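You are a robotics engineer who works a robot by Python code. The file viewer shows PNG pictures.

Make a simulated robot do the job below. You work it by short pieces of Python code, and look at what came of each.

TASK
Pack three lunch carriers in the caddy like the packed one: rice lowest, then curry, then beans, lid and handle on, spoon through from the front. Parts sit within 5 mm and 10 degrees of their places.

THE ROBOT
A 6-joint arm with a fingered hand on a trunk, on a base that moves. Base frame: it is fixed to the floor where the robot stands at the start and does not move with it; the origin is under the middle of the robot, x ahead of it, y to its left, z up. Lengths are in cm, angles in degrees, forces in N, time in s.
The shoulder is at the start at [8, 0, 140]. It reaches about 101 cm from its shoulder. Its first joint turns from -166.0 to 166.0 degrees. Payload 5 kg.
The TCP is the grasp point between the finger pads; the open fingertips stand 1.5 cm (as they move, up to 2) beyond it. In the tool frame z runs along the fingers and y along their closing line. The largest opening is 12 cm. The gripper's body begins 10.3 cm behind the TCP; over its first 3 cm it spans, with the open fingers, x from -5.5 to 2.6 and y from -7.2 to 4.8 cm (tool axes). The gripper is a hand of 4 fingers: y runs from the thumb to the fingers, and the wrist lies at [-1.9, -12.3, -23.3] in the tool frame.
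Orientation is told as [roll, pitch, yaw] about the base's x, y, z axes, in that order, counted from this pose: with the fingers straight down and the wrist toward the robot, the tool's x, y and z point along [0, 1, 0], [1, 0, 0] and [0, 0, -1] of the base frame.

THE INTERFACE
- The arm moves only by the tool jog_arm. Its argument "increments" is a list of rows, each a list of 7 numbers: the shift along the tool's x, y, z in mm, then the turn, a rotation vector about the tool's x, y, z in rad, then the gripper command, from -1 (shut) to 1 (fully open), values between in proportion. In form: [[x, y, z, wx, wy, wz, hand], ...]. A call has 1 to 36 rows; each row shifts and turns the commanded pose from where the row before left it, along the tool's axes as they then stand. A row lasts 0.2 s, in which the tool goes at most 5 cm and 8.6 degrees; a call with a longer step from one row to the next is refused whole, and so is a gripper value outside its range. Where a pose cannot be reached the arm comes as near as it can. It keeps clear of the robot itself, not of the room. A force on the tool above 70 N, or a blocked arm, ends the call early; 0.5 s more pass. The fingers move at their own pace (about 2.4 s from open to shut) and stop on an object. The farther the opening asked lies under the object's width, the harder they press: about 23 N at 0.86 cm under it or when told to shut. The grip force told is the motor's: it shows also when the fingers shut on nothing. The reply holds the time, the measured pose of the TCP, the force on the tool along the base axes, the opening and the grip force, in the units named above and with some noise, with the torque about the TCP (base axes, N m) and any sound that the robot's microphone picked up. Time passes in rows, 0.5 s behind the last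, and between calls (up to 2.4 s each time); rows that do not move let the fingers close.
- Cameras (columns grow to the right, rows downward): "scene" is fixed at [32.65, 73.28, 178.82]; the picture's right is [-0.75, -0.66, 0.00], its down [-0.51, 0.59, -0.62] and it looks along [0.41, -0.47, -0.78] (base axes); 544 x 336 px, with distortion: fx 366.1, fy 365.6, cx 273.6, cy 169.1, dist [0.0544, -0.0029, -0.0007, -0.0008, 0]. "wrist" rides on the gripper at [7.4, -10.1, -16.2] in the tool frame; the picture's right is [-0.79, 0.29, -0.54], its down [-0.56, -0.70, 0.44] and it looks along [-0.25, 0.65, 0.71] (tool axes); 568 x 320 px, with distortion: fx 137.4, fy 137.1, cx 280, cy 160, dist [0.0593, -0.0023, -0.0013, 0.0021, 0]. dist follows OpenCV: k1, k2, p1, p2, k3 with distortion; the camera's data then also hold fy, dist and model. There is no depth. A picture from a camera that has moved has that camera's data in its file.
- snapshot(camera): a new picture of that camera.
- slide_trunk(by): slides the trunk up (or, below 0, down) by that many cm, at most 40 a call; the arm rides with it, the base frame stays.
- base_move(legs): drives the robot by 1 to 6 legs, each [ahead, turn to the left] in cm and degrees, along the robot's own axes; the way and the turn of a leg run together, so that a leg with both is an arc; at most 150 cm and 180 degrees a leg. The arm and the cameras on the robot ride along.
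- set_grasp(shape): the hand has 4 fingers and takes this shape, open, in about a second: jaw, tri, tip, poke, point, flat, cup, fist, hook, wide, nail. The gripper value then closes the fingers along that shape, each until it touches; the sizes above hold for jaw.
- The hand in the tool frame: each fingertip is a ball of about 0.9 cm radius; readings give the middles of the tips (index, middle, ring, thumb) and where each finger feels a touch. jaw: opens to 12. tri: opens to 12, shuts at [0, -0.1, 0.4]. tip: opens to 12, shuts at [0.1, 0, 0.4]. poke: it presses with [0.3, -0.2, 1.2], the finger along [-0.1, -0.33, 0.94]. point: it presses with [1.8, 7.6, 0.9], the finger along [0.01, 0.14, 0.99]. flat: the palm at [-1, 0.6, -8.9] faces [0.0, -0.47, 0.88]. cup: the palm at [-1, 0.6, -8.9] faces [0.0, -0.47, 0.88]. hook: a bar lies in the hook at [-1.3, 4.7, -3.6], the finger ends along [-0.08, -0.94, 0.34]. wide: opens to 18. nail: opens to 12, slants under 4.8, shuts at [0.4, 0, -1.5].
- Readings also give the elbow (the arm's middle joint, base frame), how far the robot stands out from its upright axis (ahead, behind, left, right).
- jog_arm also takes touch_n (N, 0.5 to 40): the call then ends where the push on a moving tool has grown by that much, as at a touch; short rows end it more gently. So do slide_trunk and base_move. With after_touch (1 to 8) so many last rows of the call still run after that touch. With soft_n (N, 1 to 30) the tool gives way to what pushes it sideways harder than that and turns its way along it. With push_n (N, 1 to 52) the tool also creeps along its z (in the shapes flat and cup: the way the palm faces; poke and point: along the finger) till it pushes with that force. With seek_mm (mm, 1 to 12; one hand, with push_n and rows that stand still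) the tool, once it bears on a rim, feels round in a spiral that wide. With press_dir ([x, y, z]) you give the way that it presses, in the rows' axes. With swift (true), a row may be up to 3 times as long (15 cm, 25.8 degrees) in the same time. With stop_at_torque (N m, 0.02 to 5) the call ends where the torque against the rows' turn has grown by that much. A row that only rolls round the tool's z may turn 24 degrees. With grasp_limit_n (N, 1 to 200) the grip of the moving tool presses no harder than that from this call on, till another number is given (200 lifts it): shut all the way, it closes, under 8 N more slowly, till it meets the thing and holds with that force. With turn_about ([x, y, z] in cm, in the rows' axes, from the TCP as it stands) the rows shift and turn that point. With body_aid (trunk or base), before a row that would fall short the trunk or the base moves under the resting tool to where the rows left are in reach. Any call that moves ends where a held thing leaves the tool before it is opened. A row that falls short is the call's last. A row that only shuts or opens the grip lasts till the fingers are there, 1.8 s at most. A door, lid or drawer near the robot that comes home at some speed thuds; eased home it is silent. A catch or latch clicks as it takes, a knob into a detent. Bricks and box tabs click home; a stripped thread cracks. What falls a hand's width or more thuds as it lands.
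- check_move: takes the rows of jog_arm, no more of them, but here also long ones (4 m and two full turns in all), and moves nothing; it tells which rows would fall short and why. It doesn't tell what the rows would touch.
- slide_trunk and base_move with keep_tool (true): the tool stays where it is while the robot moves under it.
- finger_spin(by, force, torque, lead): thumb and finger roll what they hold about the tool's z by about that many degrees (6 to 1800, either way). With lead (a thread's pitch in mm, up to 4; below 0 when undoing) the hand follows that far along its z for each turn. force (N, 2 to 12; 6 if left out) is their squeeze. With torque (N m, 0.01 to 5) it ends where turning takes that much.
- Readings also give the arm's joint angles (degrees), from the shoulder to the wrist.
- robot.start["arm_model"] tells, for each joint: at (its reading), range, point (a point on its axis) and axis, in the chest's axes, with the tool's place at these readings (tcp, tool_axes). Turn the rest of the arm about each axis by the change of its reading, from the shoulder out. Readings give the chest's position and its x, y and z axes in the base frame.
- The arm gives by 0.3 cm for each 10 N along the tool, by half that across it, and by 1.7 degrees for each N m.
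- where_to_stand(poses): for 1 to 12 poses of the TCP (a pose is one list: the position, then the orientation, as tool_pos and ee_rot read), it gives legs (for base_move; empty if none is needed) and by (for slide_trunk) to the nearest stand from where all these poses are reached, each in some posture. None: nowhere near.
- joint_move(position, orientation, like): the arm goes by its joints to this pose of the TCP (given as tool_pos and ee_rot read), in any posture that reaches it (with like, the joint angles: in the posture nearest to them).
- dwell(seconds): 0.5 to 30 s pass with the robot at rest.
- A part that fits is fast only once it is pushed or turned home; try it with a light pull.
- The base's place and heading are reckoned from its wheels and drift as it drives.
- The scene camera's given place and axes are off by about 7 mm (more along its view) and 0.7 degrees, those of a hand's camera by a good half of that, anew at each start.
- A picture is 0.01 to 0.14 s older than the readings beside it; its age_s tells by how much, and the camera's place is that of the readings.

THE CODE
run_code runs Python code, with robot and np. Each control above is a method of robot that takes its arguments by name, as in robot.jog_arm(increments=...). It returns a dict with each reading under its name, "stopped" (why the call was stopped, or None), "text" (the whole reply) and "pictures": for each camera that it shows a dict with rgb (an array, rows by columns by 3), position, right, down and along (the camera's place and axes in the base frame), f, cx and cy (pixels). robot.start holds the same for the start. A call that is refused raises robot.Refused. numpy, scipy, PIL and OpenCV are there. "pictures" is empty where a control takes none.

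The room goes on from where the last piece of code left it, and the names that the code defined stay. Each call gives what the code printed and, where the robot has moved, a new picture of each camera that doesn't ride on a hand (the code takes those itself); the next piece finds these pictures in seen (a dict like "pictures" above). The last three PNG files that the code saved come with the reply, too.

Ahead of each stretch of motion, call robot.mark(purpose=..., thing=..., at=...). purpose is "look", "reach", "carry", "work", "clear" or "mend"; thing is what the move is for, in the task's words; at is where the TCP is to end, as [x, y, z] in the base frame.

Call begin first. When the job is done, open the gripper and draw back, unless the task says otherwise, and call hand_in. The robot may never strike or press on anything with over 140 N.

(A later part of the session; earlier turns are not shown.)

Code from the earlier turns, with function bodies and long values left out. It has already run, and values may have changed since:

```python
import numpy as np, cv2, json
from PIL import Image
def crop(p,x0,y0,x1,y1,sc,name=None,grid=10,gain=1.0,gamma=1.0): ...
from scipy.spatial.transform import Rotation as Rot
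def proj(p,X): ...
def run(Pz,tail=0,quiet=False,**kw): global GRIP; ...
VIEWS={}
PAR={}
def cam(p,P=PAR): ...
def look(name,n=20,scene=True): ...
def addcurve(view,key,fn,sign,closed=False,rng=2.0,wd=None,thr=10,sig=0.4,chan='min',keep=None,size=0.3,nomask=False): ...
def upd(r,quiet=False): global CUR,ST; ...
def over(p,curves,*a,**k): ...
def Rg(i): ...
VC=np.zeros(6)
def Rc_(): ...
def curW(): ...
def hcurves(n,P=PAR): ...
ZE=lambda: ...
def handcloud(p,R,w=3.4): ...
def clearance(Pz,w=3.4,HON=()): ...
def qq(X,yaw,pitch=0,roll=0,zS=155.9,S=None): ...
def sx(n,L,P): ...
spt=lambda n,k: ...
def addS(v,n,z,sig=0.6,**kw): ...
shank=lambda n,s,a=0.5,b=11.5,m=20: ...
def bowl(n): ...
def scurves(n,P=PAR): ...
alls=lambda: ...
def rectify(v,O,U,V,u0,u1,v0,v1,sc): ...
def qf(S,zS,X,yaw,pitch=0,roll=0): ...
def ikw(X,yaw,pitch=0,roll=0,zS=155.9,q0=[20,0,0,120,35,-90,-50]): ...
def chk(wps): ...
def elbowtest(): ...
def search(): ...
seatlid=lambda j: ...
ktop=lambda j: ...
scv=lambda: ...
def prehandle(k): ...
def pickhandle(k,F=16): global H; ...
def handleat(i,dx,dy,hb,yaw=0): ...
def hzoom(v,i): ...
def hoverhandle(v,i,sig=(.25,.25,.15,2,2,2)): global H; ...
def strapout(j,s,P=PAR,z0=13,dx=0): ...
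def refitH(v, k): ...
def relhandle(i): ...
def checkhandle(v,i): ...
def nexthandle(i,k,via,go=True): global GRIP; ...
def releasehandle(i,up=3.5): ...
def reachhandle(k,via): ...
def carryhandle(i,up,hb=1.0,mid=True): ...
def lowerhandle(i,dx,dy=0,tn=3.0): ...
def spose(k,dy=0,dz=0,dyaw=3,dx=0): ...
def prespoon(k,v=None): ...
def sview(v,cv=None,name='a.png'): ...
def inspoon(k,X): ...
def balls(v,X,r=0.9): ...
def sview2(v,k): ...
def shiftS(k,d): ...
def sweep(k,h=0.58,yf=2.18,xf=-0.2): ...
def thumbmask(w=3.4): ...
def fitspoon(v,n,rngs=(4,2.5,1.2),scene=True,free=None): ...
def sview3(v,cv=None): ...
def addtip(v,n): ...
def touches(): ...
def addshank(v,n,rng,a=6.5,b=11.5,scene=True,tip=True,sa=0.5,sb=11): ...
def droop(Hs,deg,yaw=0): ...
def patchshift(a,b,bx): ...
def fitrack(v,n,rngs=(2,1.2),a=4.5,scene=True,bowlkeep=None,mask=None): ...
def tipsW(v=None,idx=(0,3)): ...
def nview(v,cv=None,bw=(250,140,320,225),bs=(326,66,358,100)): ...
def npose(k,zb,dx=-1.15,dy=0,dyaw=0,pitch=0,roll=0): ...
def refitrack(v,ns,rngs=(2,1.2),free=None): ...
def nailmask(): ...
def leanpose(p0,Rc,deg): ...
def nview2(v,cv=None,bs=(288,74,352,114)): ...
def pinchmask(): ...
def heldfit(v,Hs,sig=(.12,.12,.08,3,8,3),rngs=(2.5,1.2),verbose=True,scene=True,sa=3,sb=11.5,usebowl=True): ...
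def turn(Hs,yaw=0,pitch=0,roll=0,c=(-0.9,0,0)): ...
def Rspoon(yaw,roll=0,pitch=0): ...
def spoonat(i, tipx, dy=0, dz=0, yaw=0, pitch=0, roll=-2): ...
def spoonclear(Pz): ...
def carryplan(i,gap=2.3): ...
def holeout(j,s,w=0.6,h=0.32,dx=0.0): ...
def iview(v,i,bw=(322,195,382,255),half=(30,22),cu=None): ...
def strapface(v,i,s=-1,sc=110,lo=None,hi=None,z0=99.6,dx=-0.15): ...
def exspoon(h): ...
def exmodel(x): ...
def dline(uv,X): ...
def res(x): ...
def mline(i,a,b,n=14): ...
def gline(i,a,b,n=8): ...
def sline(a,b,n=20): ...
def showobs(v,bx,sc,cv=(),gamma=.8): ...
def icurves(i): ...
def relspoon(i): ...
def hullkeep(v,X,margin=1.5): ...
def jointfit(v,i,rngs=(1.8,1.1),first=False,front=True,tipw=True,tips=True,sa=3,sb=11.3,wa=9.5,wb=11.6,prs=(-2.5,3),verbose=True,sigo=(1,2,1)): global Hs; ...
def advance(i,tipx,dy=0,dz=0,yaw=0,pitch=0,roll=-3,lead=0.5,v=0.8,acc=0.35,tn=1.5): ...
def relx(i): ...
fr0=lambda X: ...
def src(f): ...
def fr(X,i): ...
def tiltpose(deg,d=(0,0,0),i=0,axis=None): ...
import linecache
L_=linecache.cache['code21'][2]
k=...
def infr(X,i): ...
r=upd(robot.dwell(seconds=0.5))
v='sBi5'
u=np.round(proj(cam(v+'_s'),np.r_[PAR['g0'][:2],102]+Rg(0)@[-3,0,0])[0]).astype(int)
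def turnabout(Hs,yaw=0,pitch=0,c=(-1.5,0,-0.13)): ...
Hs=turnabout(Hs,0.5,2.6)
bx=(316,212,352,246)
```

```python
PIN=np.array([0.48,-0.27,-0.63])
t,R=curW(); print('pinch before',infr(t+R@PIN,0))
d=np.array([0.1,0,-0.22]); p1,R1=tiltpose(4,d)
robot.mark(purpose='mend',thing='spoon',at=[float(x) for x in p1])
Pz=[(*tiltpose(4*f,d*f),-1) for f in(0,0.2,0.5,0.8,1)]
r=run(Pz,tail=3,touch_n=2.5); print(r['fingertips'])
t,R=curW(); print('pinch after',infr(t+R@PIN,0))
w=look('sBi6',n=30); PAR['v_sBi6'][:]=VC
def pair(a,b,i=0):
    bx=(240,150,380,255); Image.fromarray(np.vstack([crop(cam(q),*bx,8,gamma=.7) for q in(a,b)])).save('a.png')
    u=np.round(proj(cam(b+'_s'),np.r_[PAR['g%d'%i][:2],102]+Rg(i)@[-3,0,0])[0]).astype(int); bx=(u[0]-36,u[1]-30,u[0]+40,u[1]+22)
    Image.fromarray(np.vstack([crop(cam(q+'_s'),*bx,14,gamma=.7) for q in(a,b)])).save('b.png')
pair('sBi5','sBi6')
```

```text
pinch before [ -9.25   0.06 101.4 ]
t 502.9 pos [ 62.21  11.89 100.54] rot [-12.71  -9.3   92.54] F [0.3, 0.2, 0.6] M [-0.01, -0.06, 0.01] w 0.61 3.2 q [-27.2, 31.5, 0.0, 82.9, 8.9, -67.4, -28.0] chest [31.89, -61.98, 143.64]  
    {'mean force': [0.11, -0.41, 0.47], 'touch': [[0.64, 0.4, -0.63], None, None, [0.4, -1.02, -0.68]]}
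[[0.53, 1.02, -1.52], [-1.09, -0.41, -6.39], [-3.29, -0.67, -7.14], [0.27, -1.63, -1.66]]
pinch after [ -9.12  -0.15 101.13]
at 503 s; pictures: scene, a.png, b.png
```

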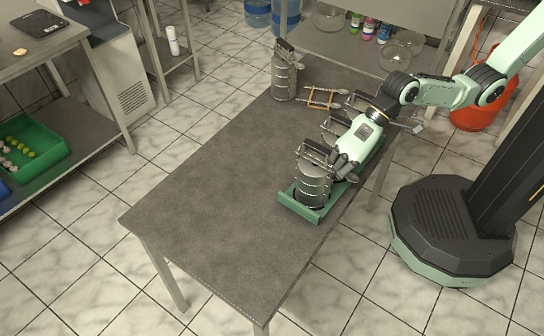

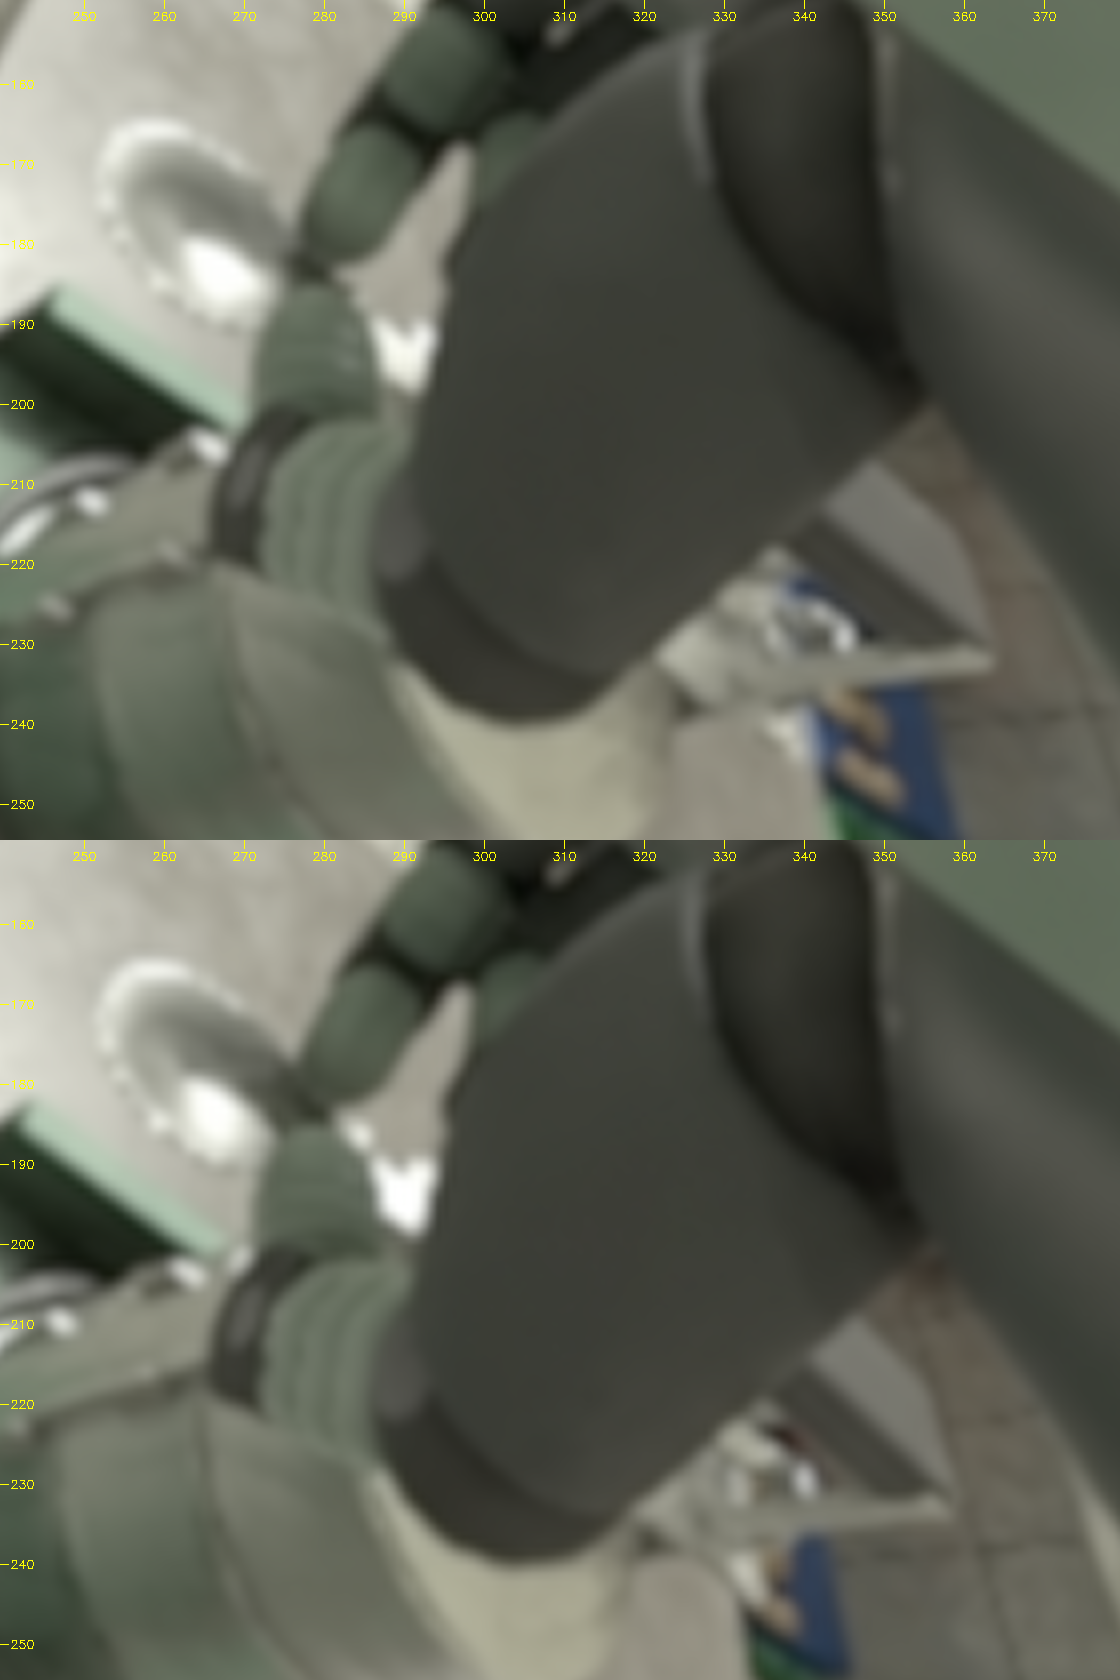

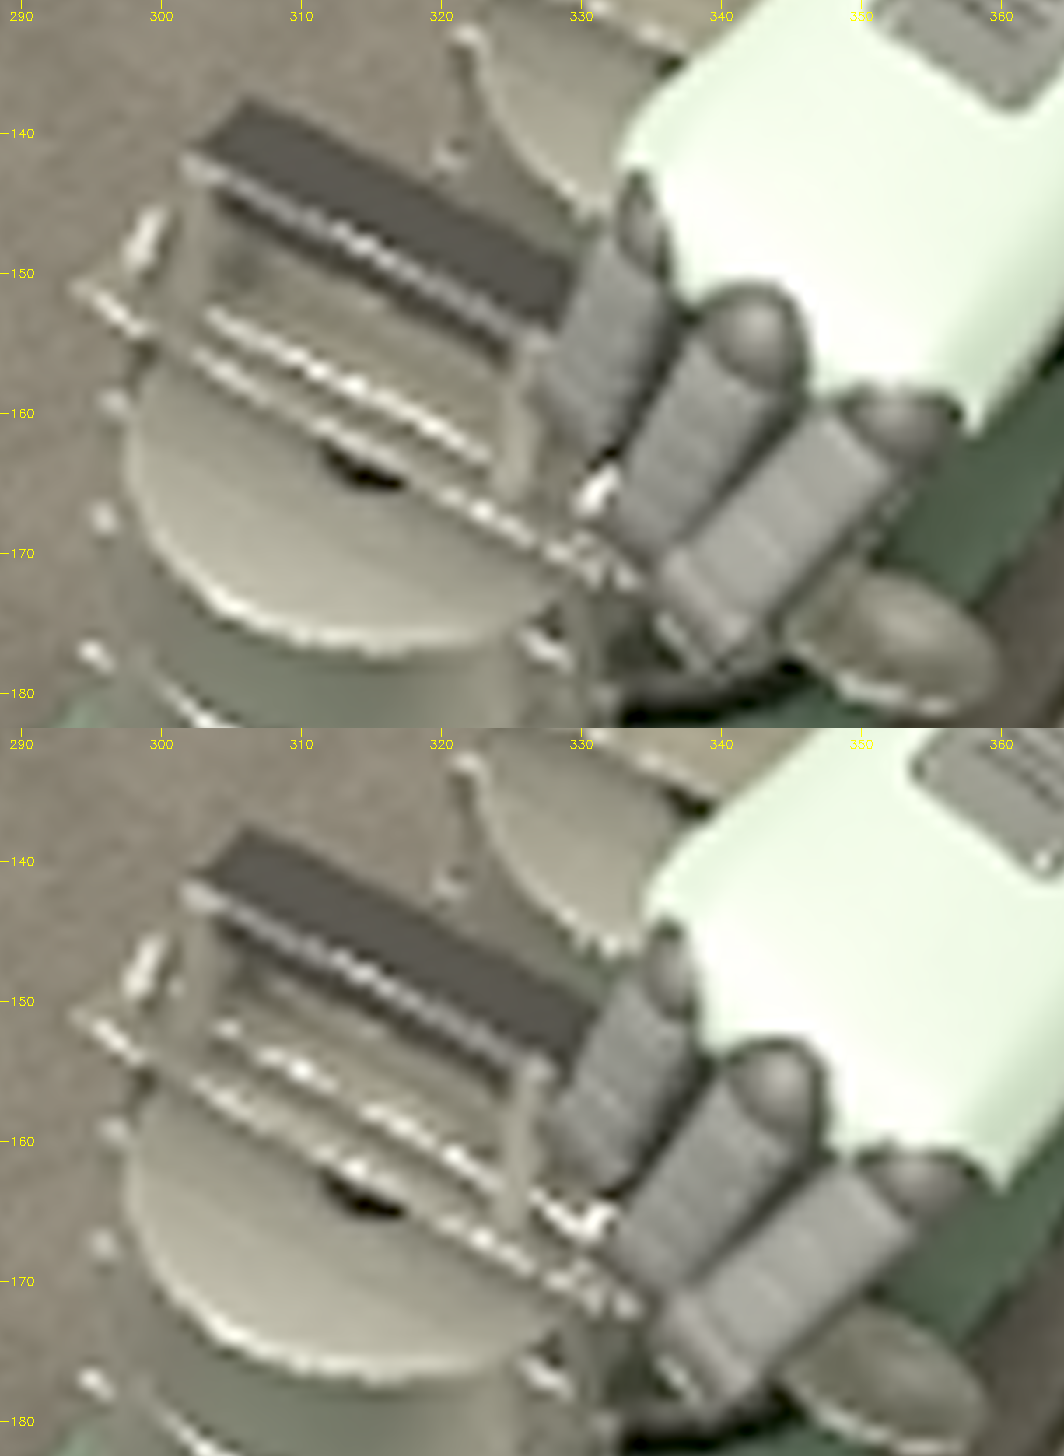

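```python
H5=(Hs[0].copy(),Hs[1].copy())
Hs=turnabout(H5,0.6,-0.7+1.0)
jointfit('sBi6',0,rngs=(1.3,0.9),front=False,tipw=False,tips=False,sa=5.0,sb=10.5,wa=10.0,wb=11.6,prs=(2.6,3.6),sigo=(2,3,2))
bx=(312,212,348,246); Image.fromarray(np.hstack([crop(cam('sBi6'),*bx,24,gamma=1.0),over(cam('sBi6'),icurves(0),bx,24)])).save('a.png')
print(np.degrees(Rot.from_matrix(H5[1].T@Hs[1]).as_rotvec()))
```

```text
('sBi6', 'pr') 10 med 0.19 rms 0.30 
('sBi6', 'lid0') 10 med 0.39 rms 0.54 
('sBi6', 'sb') 21 med 0.15 rms 0.31 
('sBi6_s', 'pl') 29 med 0.15 rms 0.27 
('sBi6_s', 'sl') 25 med 0.12 rms 0.15 
VC [-0.08  0.2   0.13  0.04 -0.01  0.36] m0 [ 69.27  13.83 100.69   4.69   0.42   0.46] g0 [69.24 13.96  5.45] tip in tool [-13.39   0.29   1.97] neck [-0.11 -0.23 -0.65]
tip [  4.97  -0.07 101.61] | near y -0.02 over plate 0.35 | far y -0.07 over plate 0.70 | yaw -0.29 roll -4.9 pitch -1.35 plate z 101.01 100.92
[0.43 0.14 0.31]
at 503 s; pictures: b.png, a.png
```

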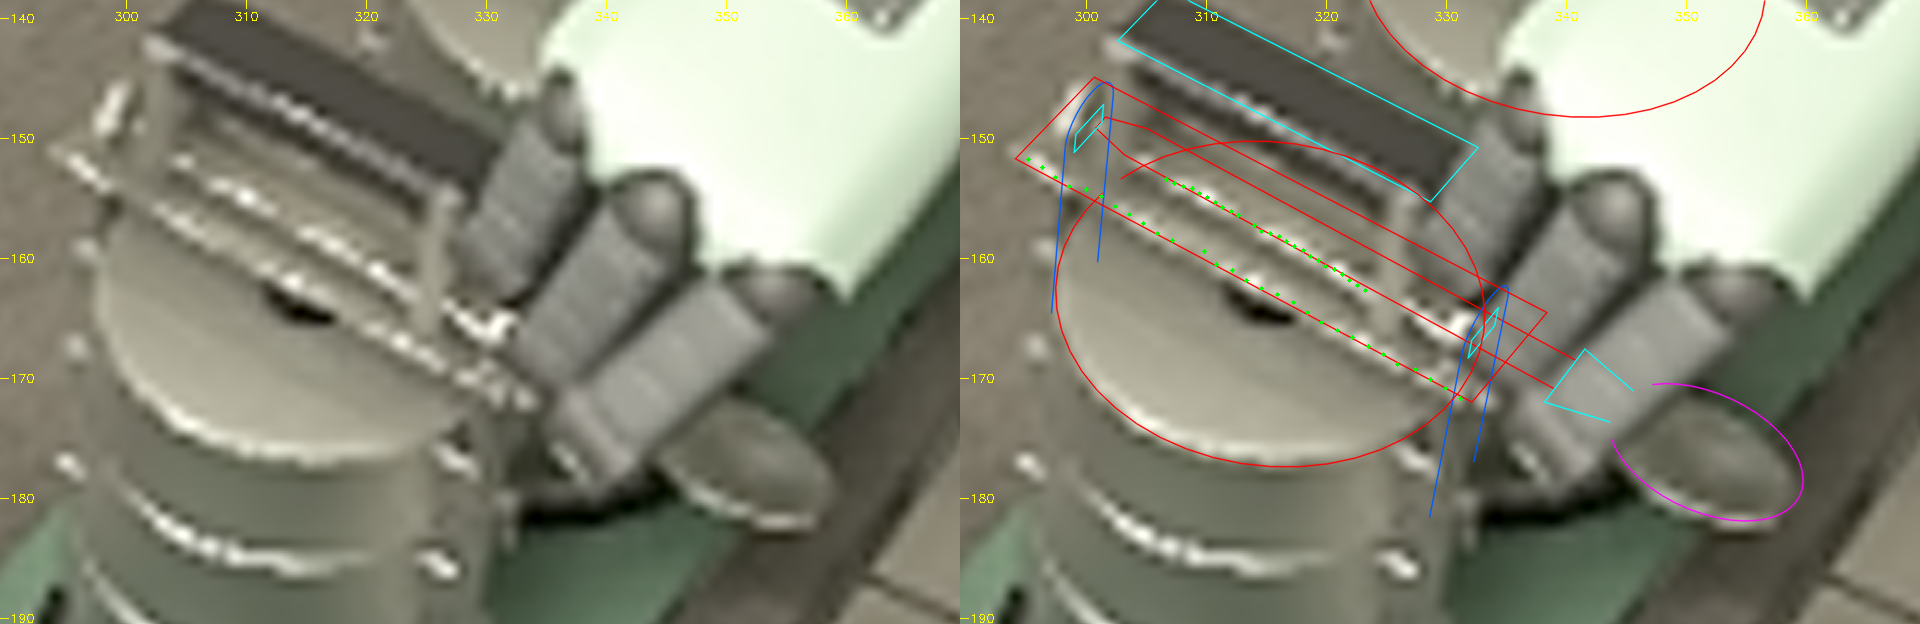

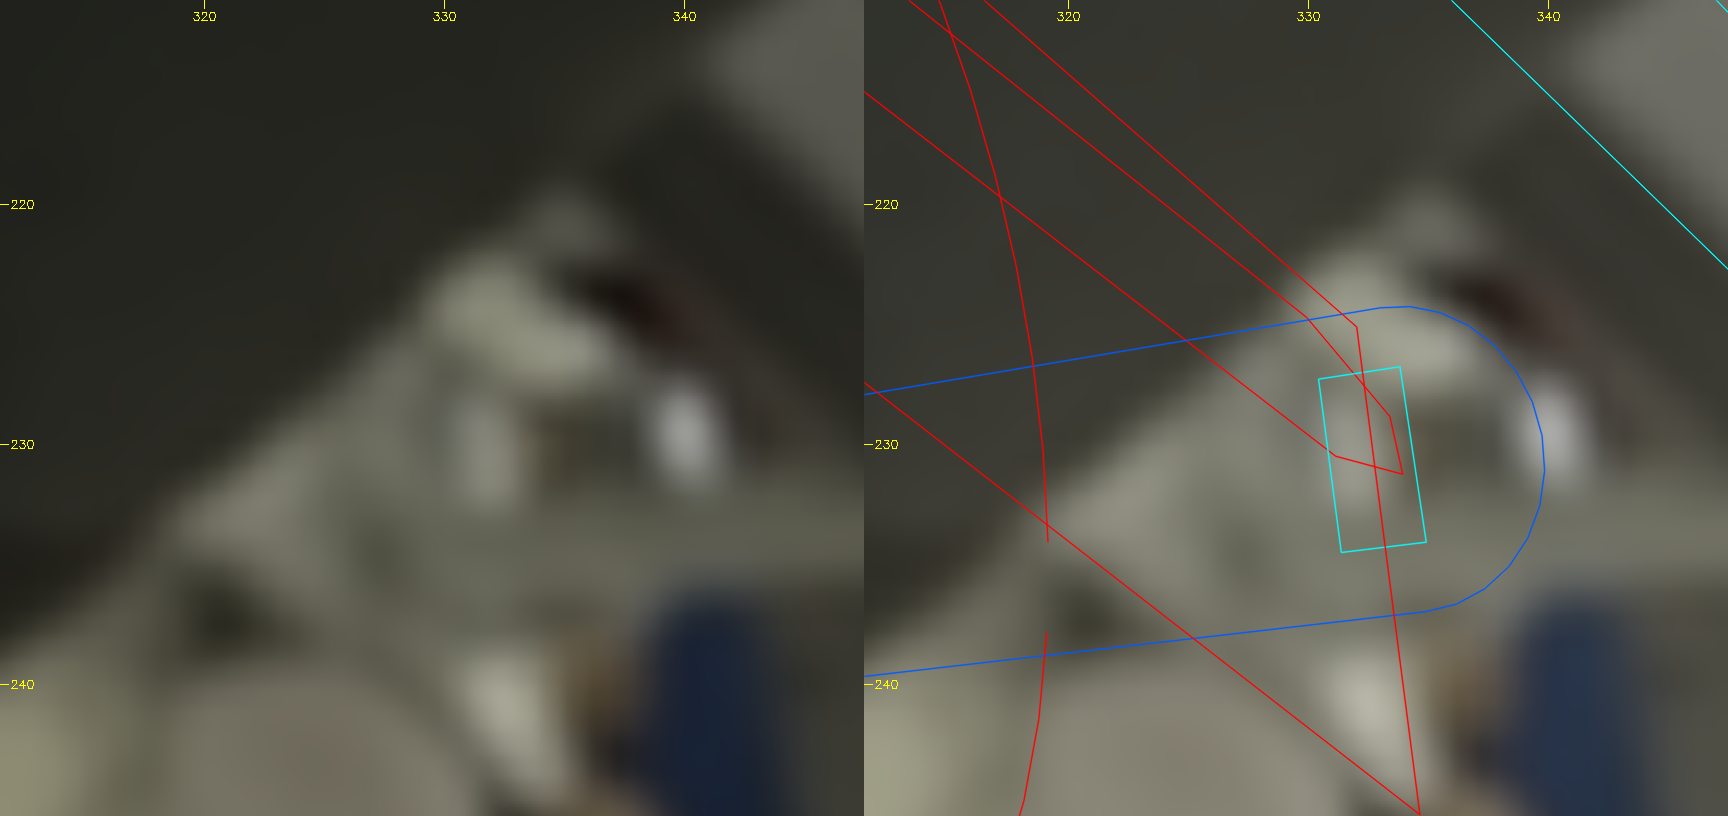

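```python
def tipnow(i):
    t,R=curW(); return infr(t+R@(Hs[0]+Hs[1]@[12.64,0,-0.13]),i)
def linenow(i):
    t,R=curW(); L=infr(t+(Hs[0]+np.array([[12.64,0,-0.13],[0,0,-0.13]])@Hs[1].T)@R.T,i); at=lambda x:L[0]+(L[1]-L[0])*(x-L[0,0])/(L[1,0]-L[0,0])
    print('tip',L[0].round(2),'front hole',at(-5.39).round(2),'rear hole',at(5.39).round(2)); return L
linenow(0)
d=np.array([0.15,0,0.1]); p1,R1=tiltpose(-1.5,d)
robot.mark(purpose='carry',thing='spoon',at=[float(x) for x in p1+Rc_().T@Rg(0)@[0.6,0,0]])
Pz=[(*tiltpose(-1.5*f,d*f),-1) for f in(0,0.5,1)]
r=run(Pz,tail=2,touch_n=1.8); linenow(0)
w=look('sBi7',n=30); PAR['v_sBi7'][:]=VC; H6=(Hs[0].copy(),Hs[1].copy())
jointfit('sBi7',0,rngs=(1.3,0.9),front=False,tipw=False,tips=False,sa=5.0,sb=10.5,wa=10.0,wb=11.6,prs=(2.6,3.6),sigo=(0.7,1,0.7))
bx=(312,212,348,246); Image.fromarray(np.hstack([crop(cam('sBi7'),*bx,24,gamma=1.0),over(cam('sBi7'),icurves(0),bx,24)])).save('a.png')
print(np.degrees(Rot.from_matrix(H6[1].T@Hs[1]).as_rotvec()))
```

```text
tip [  4.97  -0.07 101.61] front hole [ -5.39  -0.02 101.37] rear hole [  5.39  -0.07 101.62]
t 503.9 pos [ 62.53  11.91 100.73] rot [-11.32  -9.53  92.21] F [-0.5, 0.5, 0.1] M [-0.01, -0.02, -0.02] w 0.61 3.3 q [-26.5, 31.9, 0.0, 82.4, 10.4, -67.7, -28.0] chest [31.89, -61.97, 143.64]  
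    {'mean force': [0.36, 0.0, -0.08], 'touch': [[0.68, 0.38, -0.62], None, None, [0.25, -1.01, -0.64]]}
tip [  5.32  -0.1  101.47] front hole [ -5.39  -0.03 101.48] rear hole [  5.39  -0.11 101.47]
('sBi7', 'pr') 10 med 0.04 rms 0.07 
('sBi7', 'lid0') 6 med 0.07 rms 0.20 
('sBi7', 'sb') 20 med 0.23 rms 0.35 
('sBi7_s', 'pl') 29 med 0.20 rms 0.27 
('sBi7_s', 'sl') 24 med 0.10 rms 0.13 
VC [-0.1   0.2   0.03  0.04  0.01  0.36] m0 [ 69.27  13.83 100.69   4.69   0.42   0.46] g0 [69.24 13.96  5.45] tip in tool [-13.35   0.32   2.02] neck [-0.09 -0.22 -0.65]
tip [  5.28  -0.06 101.32] | near y -0.00 over plate 0.35 | far y -0.06 over plate 0.39 | yaw -0.28 roll -4.7 pitch 0.24 plate z 101.01 100.92
[-0.09  0.2   0.14]
at 504 s; pictures: scene, b.png, a.png
```

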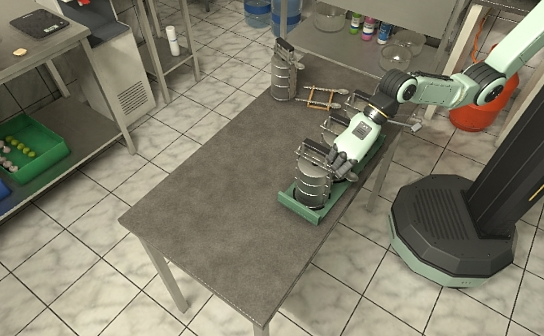

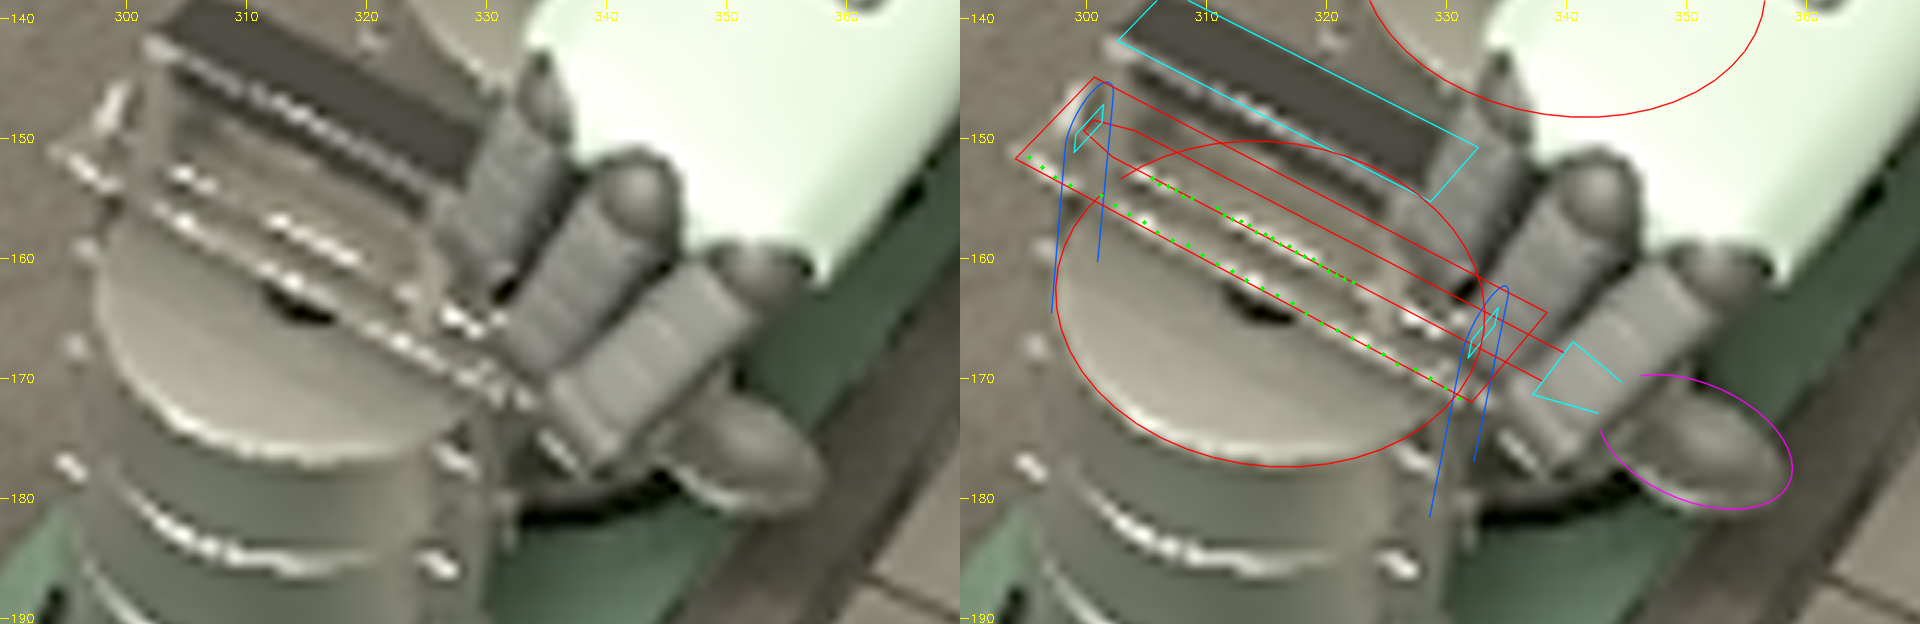

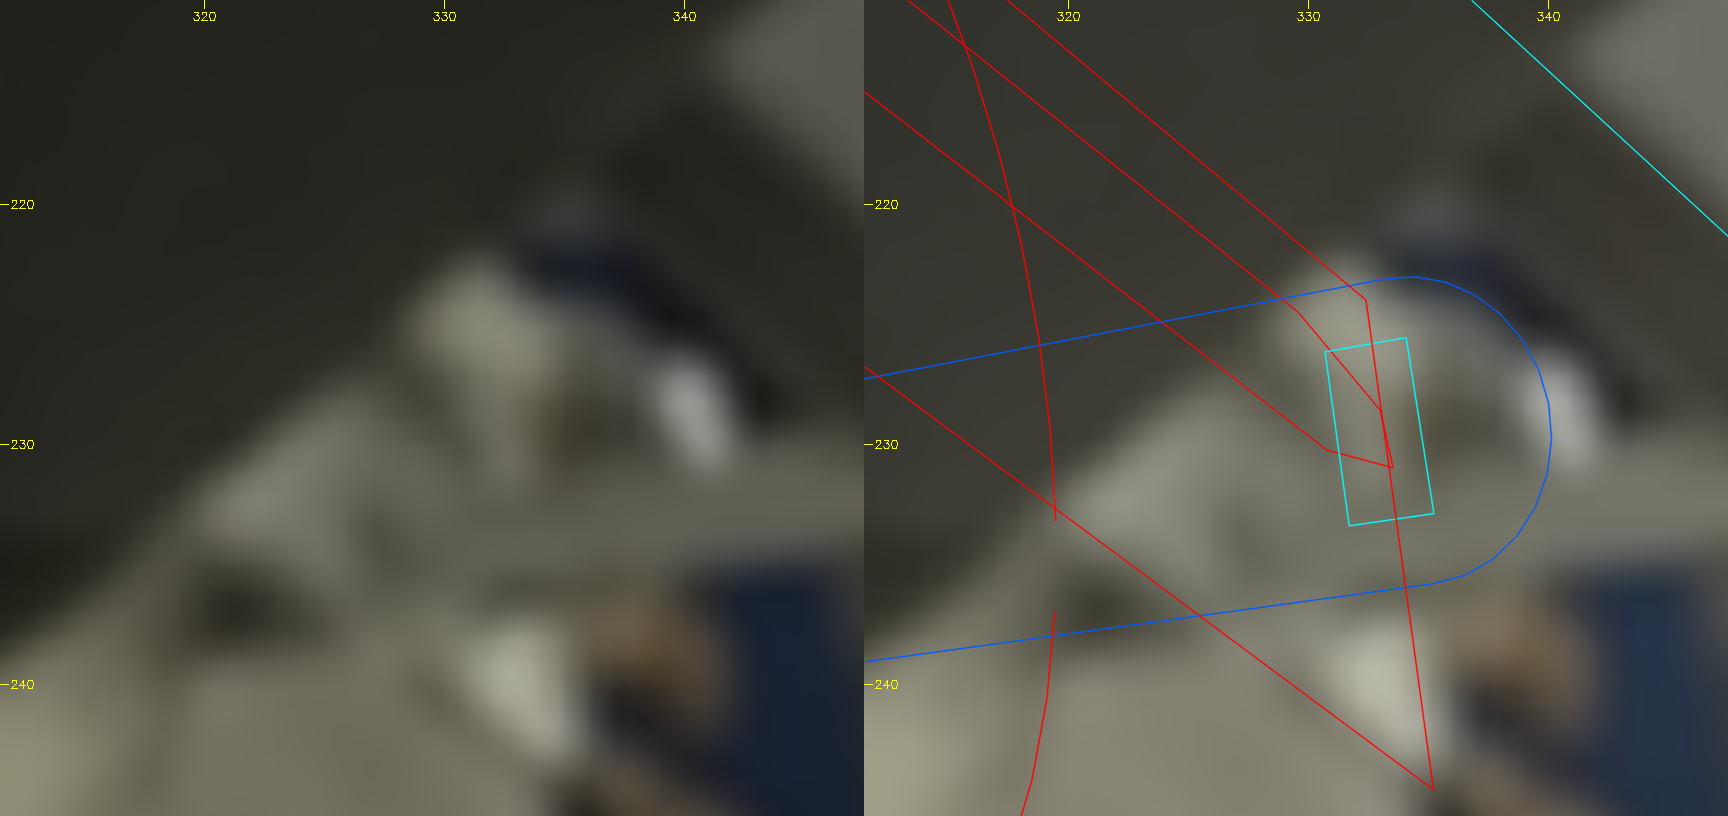

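```python
d=np.array([0.45,0,0.0]); Pz=[(*tiltpose(0,d*f),-1) for f in(0,0.25,0.5,0.75,1)]
r=run(Pz,tail=2,touch_n=1.5); linenow(0)
w=look('sBi8',n=30); PAR['v_sBi8'][:]=VC; H7=(Hs[0].copy(),Hs[1].copy())
pair('sBi7','sBi8')
```

```text
t 505.3 pos [ 62.54  12.16 100.68] rot [-11.36  -9.45  92.2 ] F [-0.9, 0.1, 0.3] M [0.06, -0.01, -0.01] w 0.61 3.3 q [-26.5, 32.0, 0.0, 82.2, 10.4, -67.6, -28.1] chest [31.88, -61.97, 143.64] STOP stopped in row 4: the force on the tool changed by as much as was asked; the commanded pose now lies on the row's line, as far along as the tool got
    {'touch': [[0.58, 0.37, -0.55], None, None, [0.18, -0.88, -0.69]], 'stopped in row 4': "the force on the tool changed by as much as was asked; the commanded pose now lies on the row's line, as far along as the tool got"}
tip [  5.3    0.19 101.27] front hole [ -5.39   0.24 101.31] rear hole [  5.39   0.19 101.27]
at 505 s; pictures: scene, a.png, b.png
```

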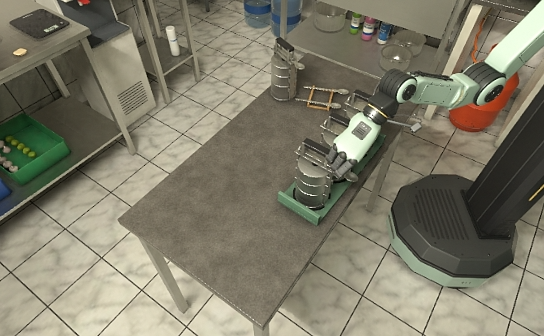

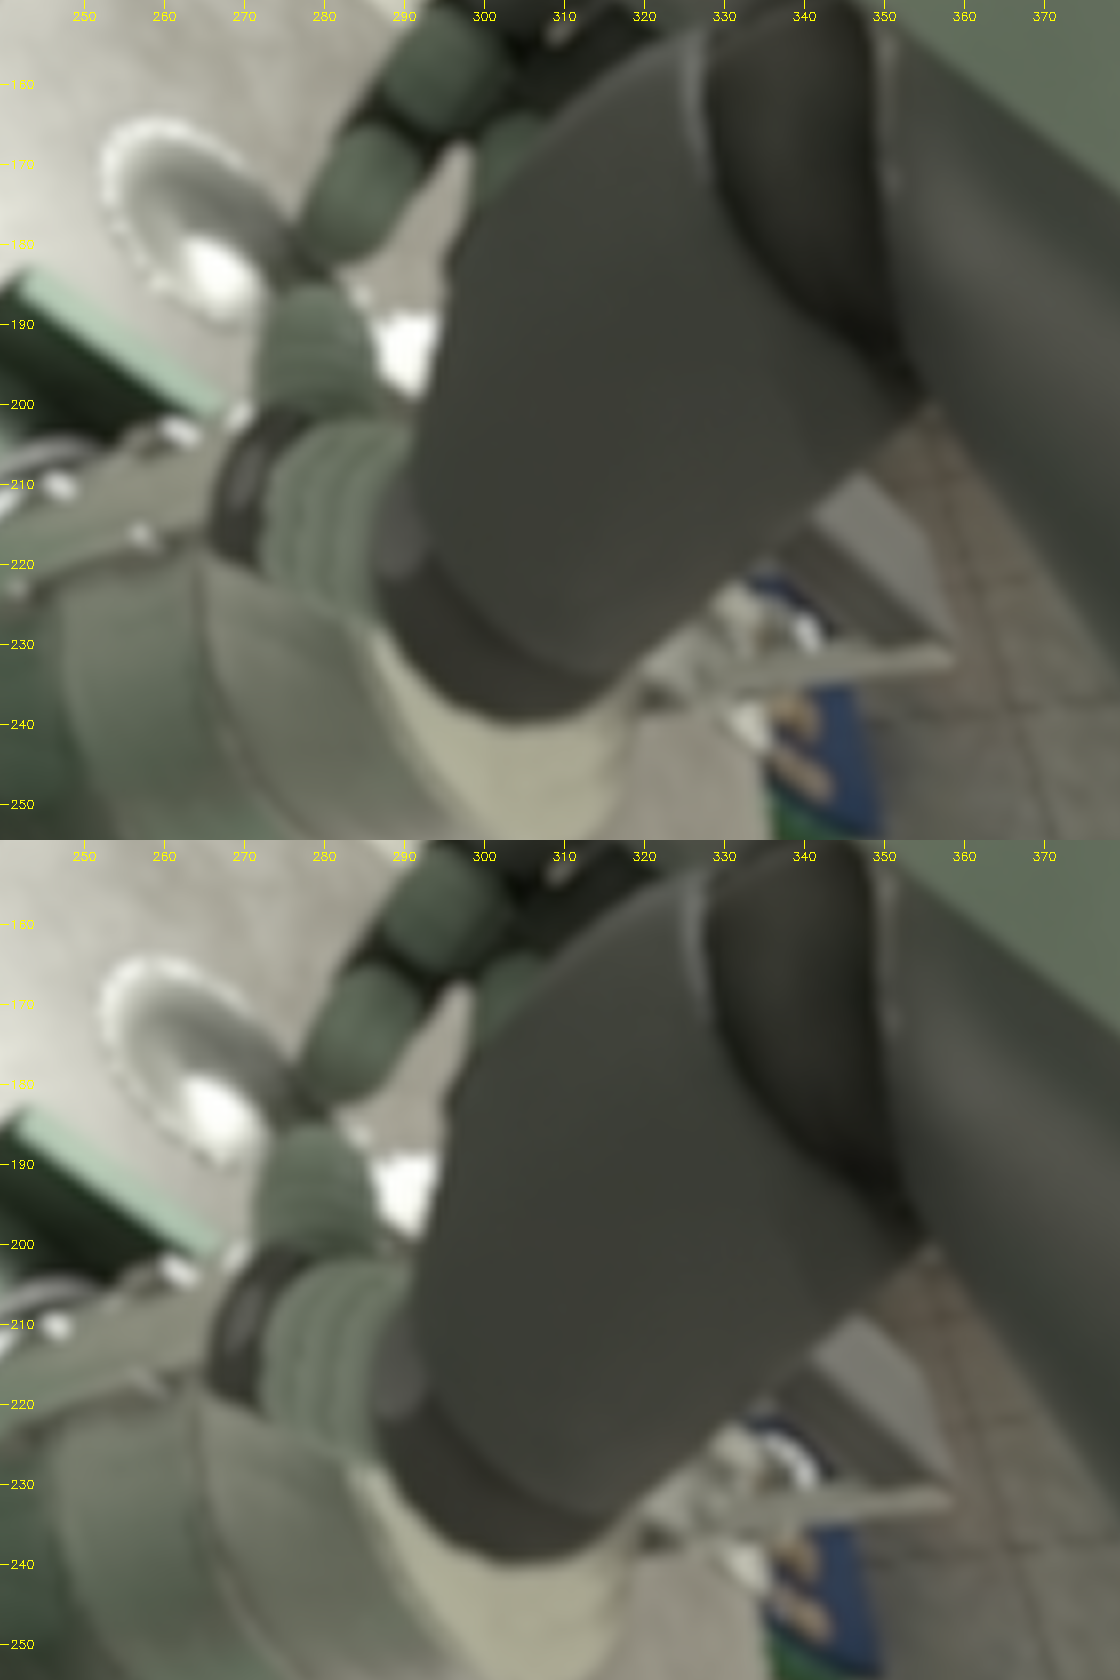

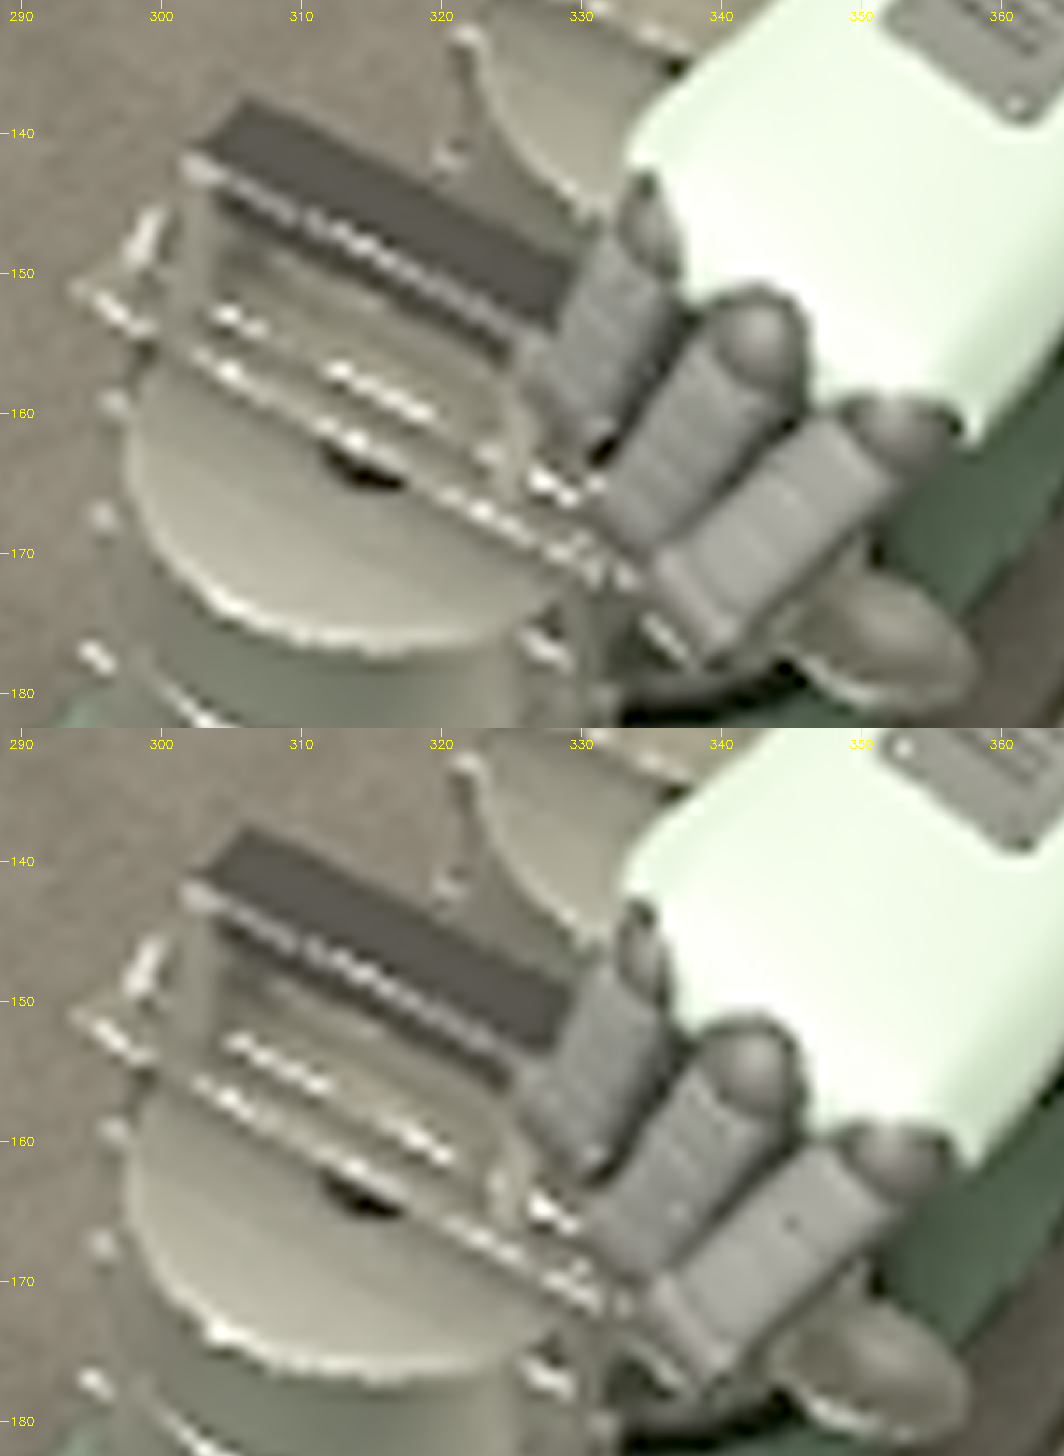

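```python
r=upd(robot.dwell(seconds=0.8)); 
w=look('sBi9',n=30); PAR['v_sBi9'][:]=VC
VC[:3]+=np.array([0.08,-0.2,0.02]); 
jointfit('sBi9',0,rngs=(1.3,0.9),front=False,tipw=False,tips=False,sa=5.0,sb=10.5,wa=10.0,wb=11.6,prs=(2.6,3.6),sigo=(0.7,1,0.7))
bx=(312,212,348,246); Image.fromarray(np.hstack([crop(cam(q),*bx,16,gamma=1.0) for q in('sBi6','sBi7','sBi9')])).save('a.png')
print(np.degrees(Rot.from_matrix(H7[1].T@Hs[1]).as_rotvec()))
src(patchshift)
```

```text
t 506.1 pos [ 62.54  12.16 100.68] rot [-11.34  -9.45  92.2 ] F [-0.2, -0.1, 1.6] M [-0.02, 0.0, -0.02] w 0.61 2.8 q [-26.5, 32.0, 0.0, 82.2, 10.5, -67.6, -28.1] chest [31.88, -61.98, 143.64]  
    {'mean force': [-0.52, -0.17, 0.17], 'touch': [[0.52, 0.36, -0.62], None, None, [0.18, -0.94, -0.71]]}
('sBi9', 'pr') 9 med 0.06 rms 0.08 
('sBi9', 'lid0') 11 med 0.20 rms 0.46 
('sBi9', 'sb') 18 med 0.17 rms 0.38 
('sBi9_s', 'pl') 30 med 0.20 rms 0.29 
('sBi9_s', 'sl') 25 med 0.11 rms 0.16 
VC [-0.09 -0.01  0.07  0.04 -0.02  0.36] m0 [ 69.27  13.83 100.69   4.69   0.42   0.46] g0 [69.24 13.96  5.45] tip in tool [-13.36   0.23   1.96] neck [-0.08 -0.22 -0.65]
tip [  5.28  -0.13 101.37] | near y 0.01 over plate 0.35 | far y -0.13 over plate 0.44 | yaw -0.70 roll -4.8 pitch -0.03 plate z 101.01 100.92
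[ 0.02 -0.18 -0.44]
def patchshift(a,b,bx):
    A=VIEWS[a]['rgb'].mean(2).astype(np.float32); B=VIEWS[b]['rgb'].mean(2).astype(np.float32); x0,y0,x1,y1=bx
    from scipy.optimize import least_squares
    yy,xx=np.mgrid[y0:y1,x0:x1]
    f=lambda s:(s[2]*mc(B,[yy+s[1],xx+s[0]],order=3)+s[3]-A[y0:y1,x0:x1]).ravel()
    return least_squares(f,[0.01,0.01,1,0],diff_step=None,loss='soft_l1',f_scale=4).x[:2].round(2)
at 506 s; pictures: scene, b.png, a.png
```

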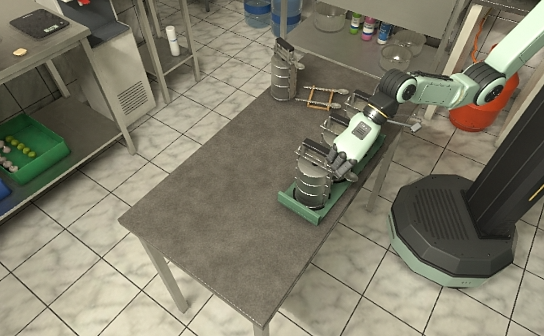

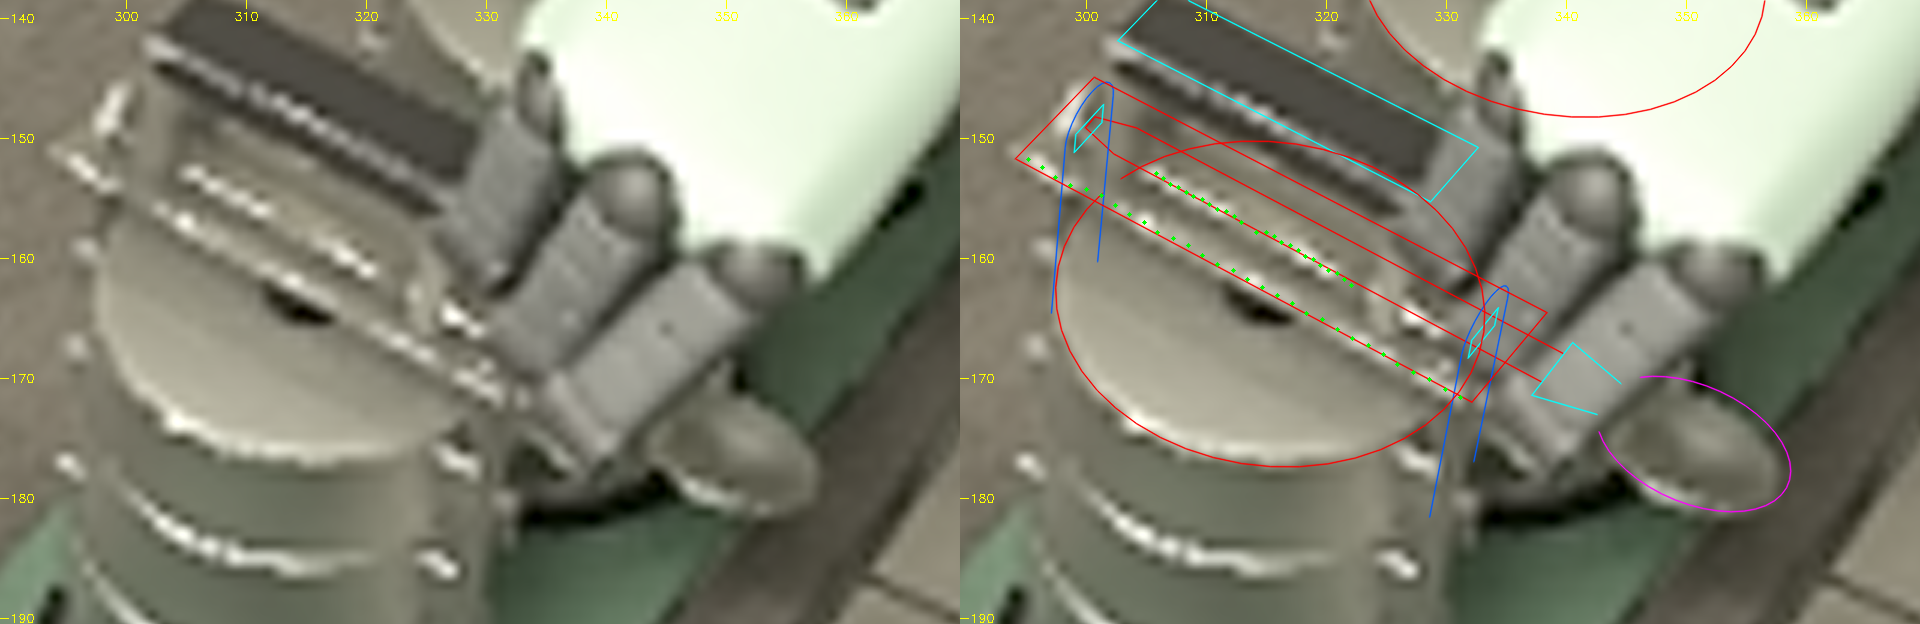

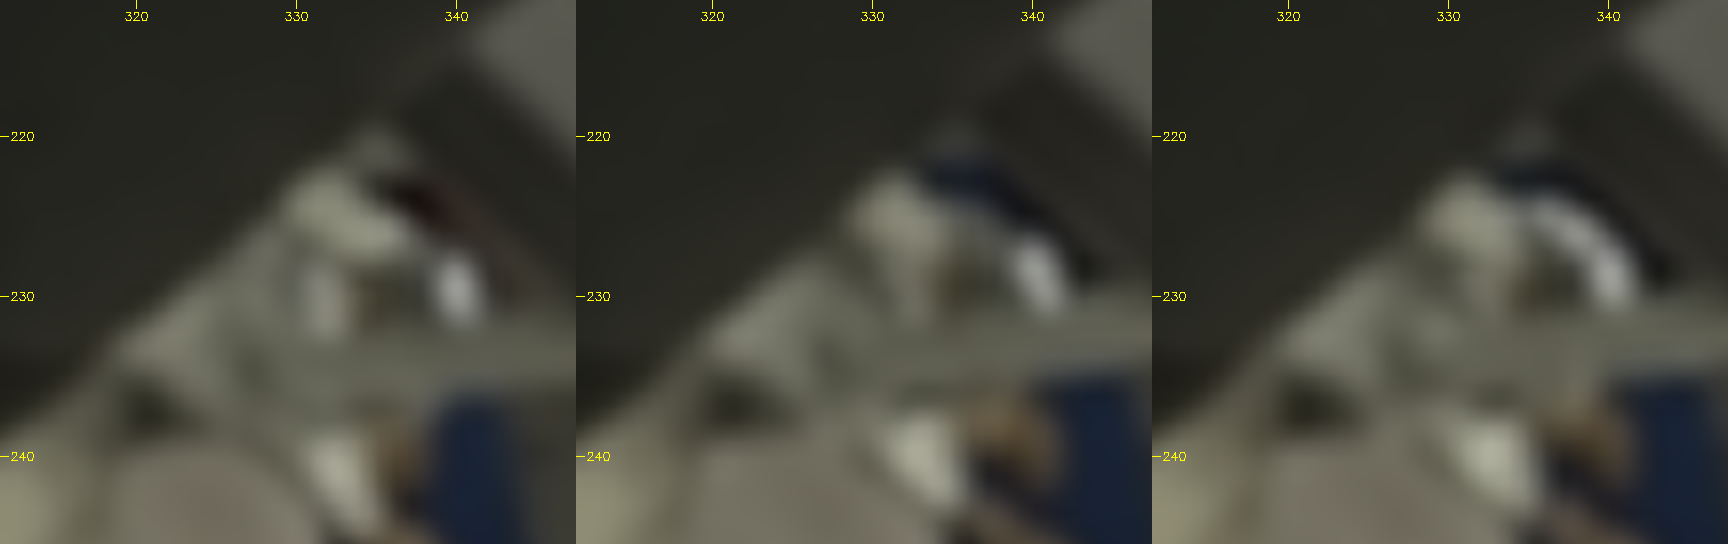

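```python
print([k for k in VIEWS if k.startswith('sB')])
from scipy.ndimage import gaussian_filter
def sharp(v,bx,sc,sig=0.95,it=25,lo=40,hi=190):
    A=VIEWS[v]['rgb'].astype(float); x0,y0,x1,y1=bx; m=8; A=A[y0-m:y1+m,x0-m:x1+m]+1; U=A.copy()
    for _ in range(it):
        U*=gaussian_filter(A/gaussian_filter(U,(sig,sig,0)),(sig,sig,0))
    U=np.clip((U[m:-m,m:-m]-lo)/(hi-lo)*255,0,255).astype(np.uint8)
    return np.array(Image.fromarray(U).resize(((x1-x0)*sc,(y1-y0)*sc),Image.BICUBIC))
from PIL import ImageDraw
def drawon(img,v,curves,bx,sc):
    im=Image.fromarray(img); d=ImageDraw.Draw(im); cols=['red','cyan','magenta','blue','yellow','lime']
    for c in curves:
        X,k=c if isinstance(c,tuple) else (c,0); U=(proj(cam(v),X)-[bx[0]-.5,bx[1]-.5])*sc; d.line([tuple(u) for u in U],fill=cols[k%6],width=1)
    return np.array(im)
vs_=[k for k in VIEWS if k.startswith('sB') and not k.endswith('_s')]
bx=(316,210,360,244)
ims=[sharp(q,bx,14) for q in vs_ if q not in('sBi4','sBi8')][-9:]
while len(ims)%3: ims.append(ims[0]*0)
Image.fromarray(np.vstack([np.hstack(ims[k:k+3]) for k in range(0,len(ims),3)])).save('a.png'); print([q for q in vs_ if q not in('sBi4','sBi8')][-9:])
```

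```text
['sBn', 'sBn_s', 'sBdn', 'sBdn_s', 'sBdn2', 'sBdn2_s', 'sBg', 'sBg_s', 'sBup', 'sBup_s', 'sBup2', 'sBup2_s', 'sBh', 'sBh_s', 'sBh2', 'sBh2_s', 'sBi1', 'sBi1_s', 'sBi2', 'sBi2_s', 'sBi3', 'sBi3_s', 'sBi4', 'sBi4_s', 'sBi5', 'sBi5_s', 'sBi6', 'sBi6_s', 'sBi7', 'sBi7_s', 'sBi8', 'sBi8_s', 'sBi9', 'sBi9_s']
['sBh', 'sBh2', 'sBi1', 'sBi2', 'sBi3', 'sBi5', 'sBi6', 'sBi7', 'sBi9']
at 506 s; pictures: a.png
```

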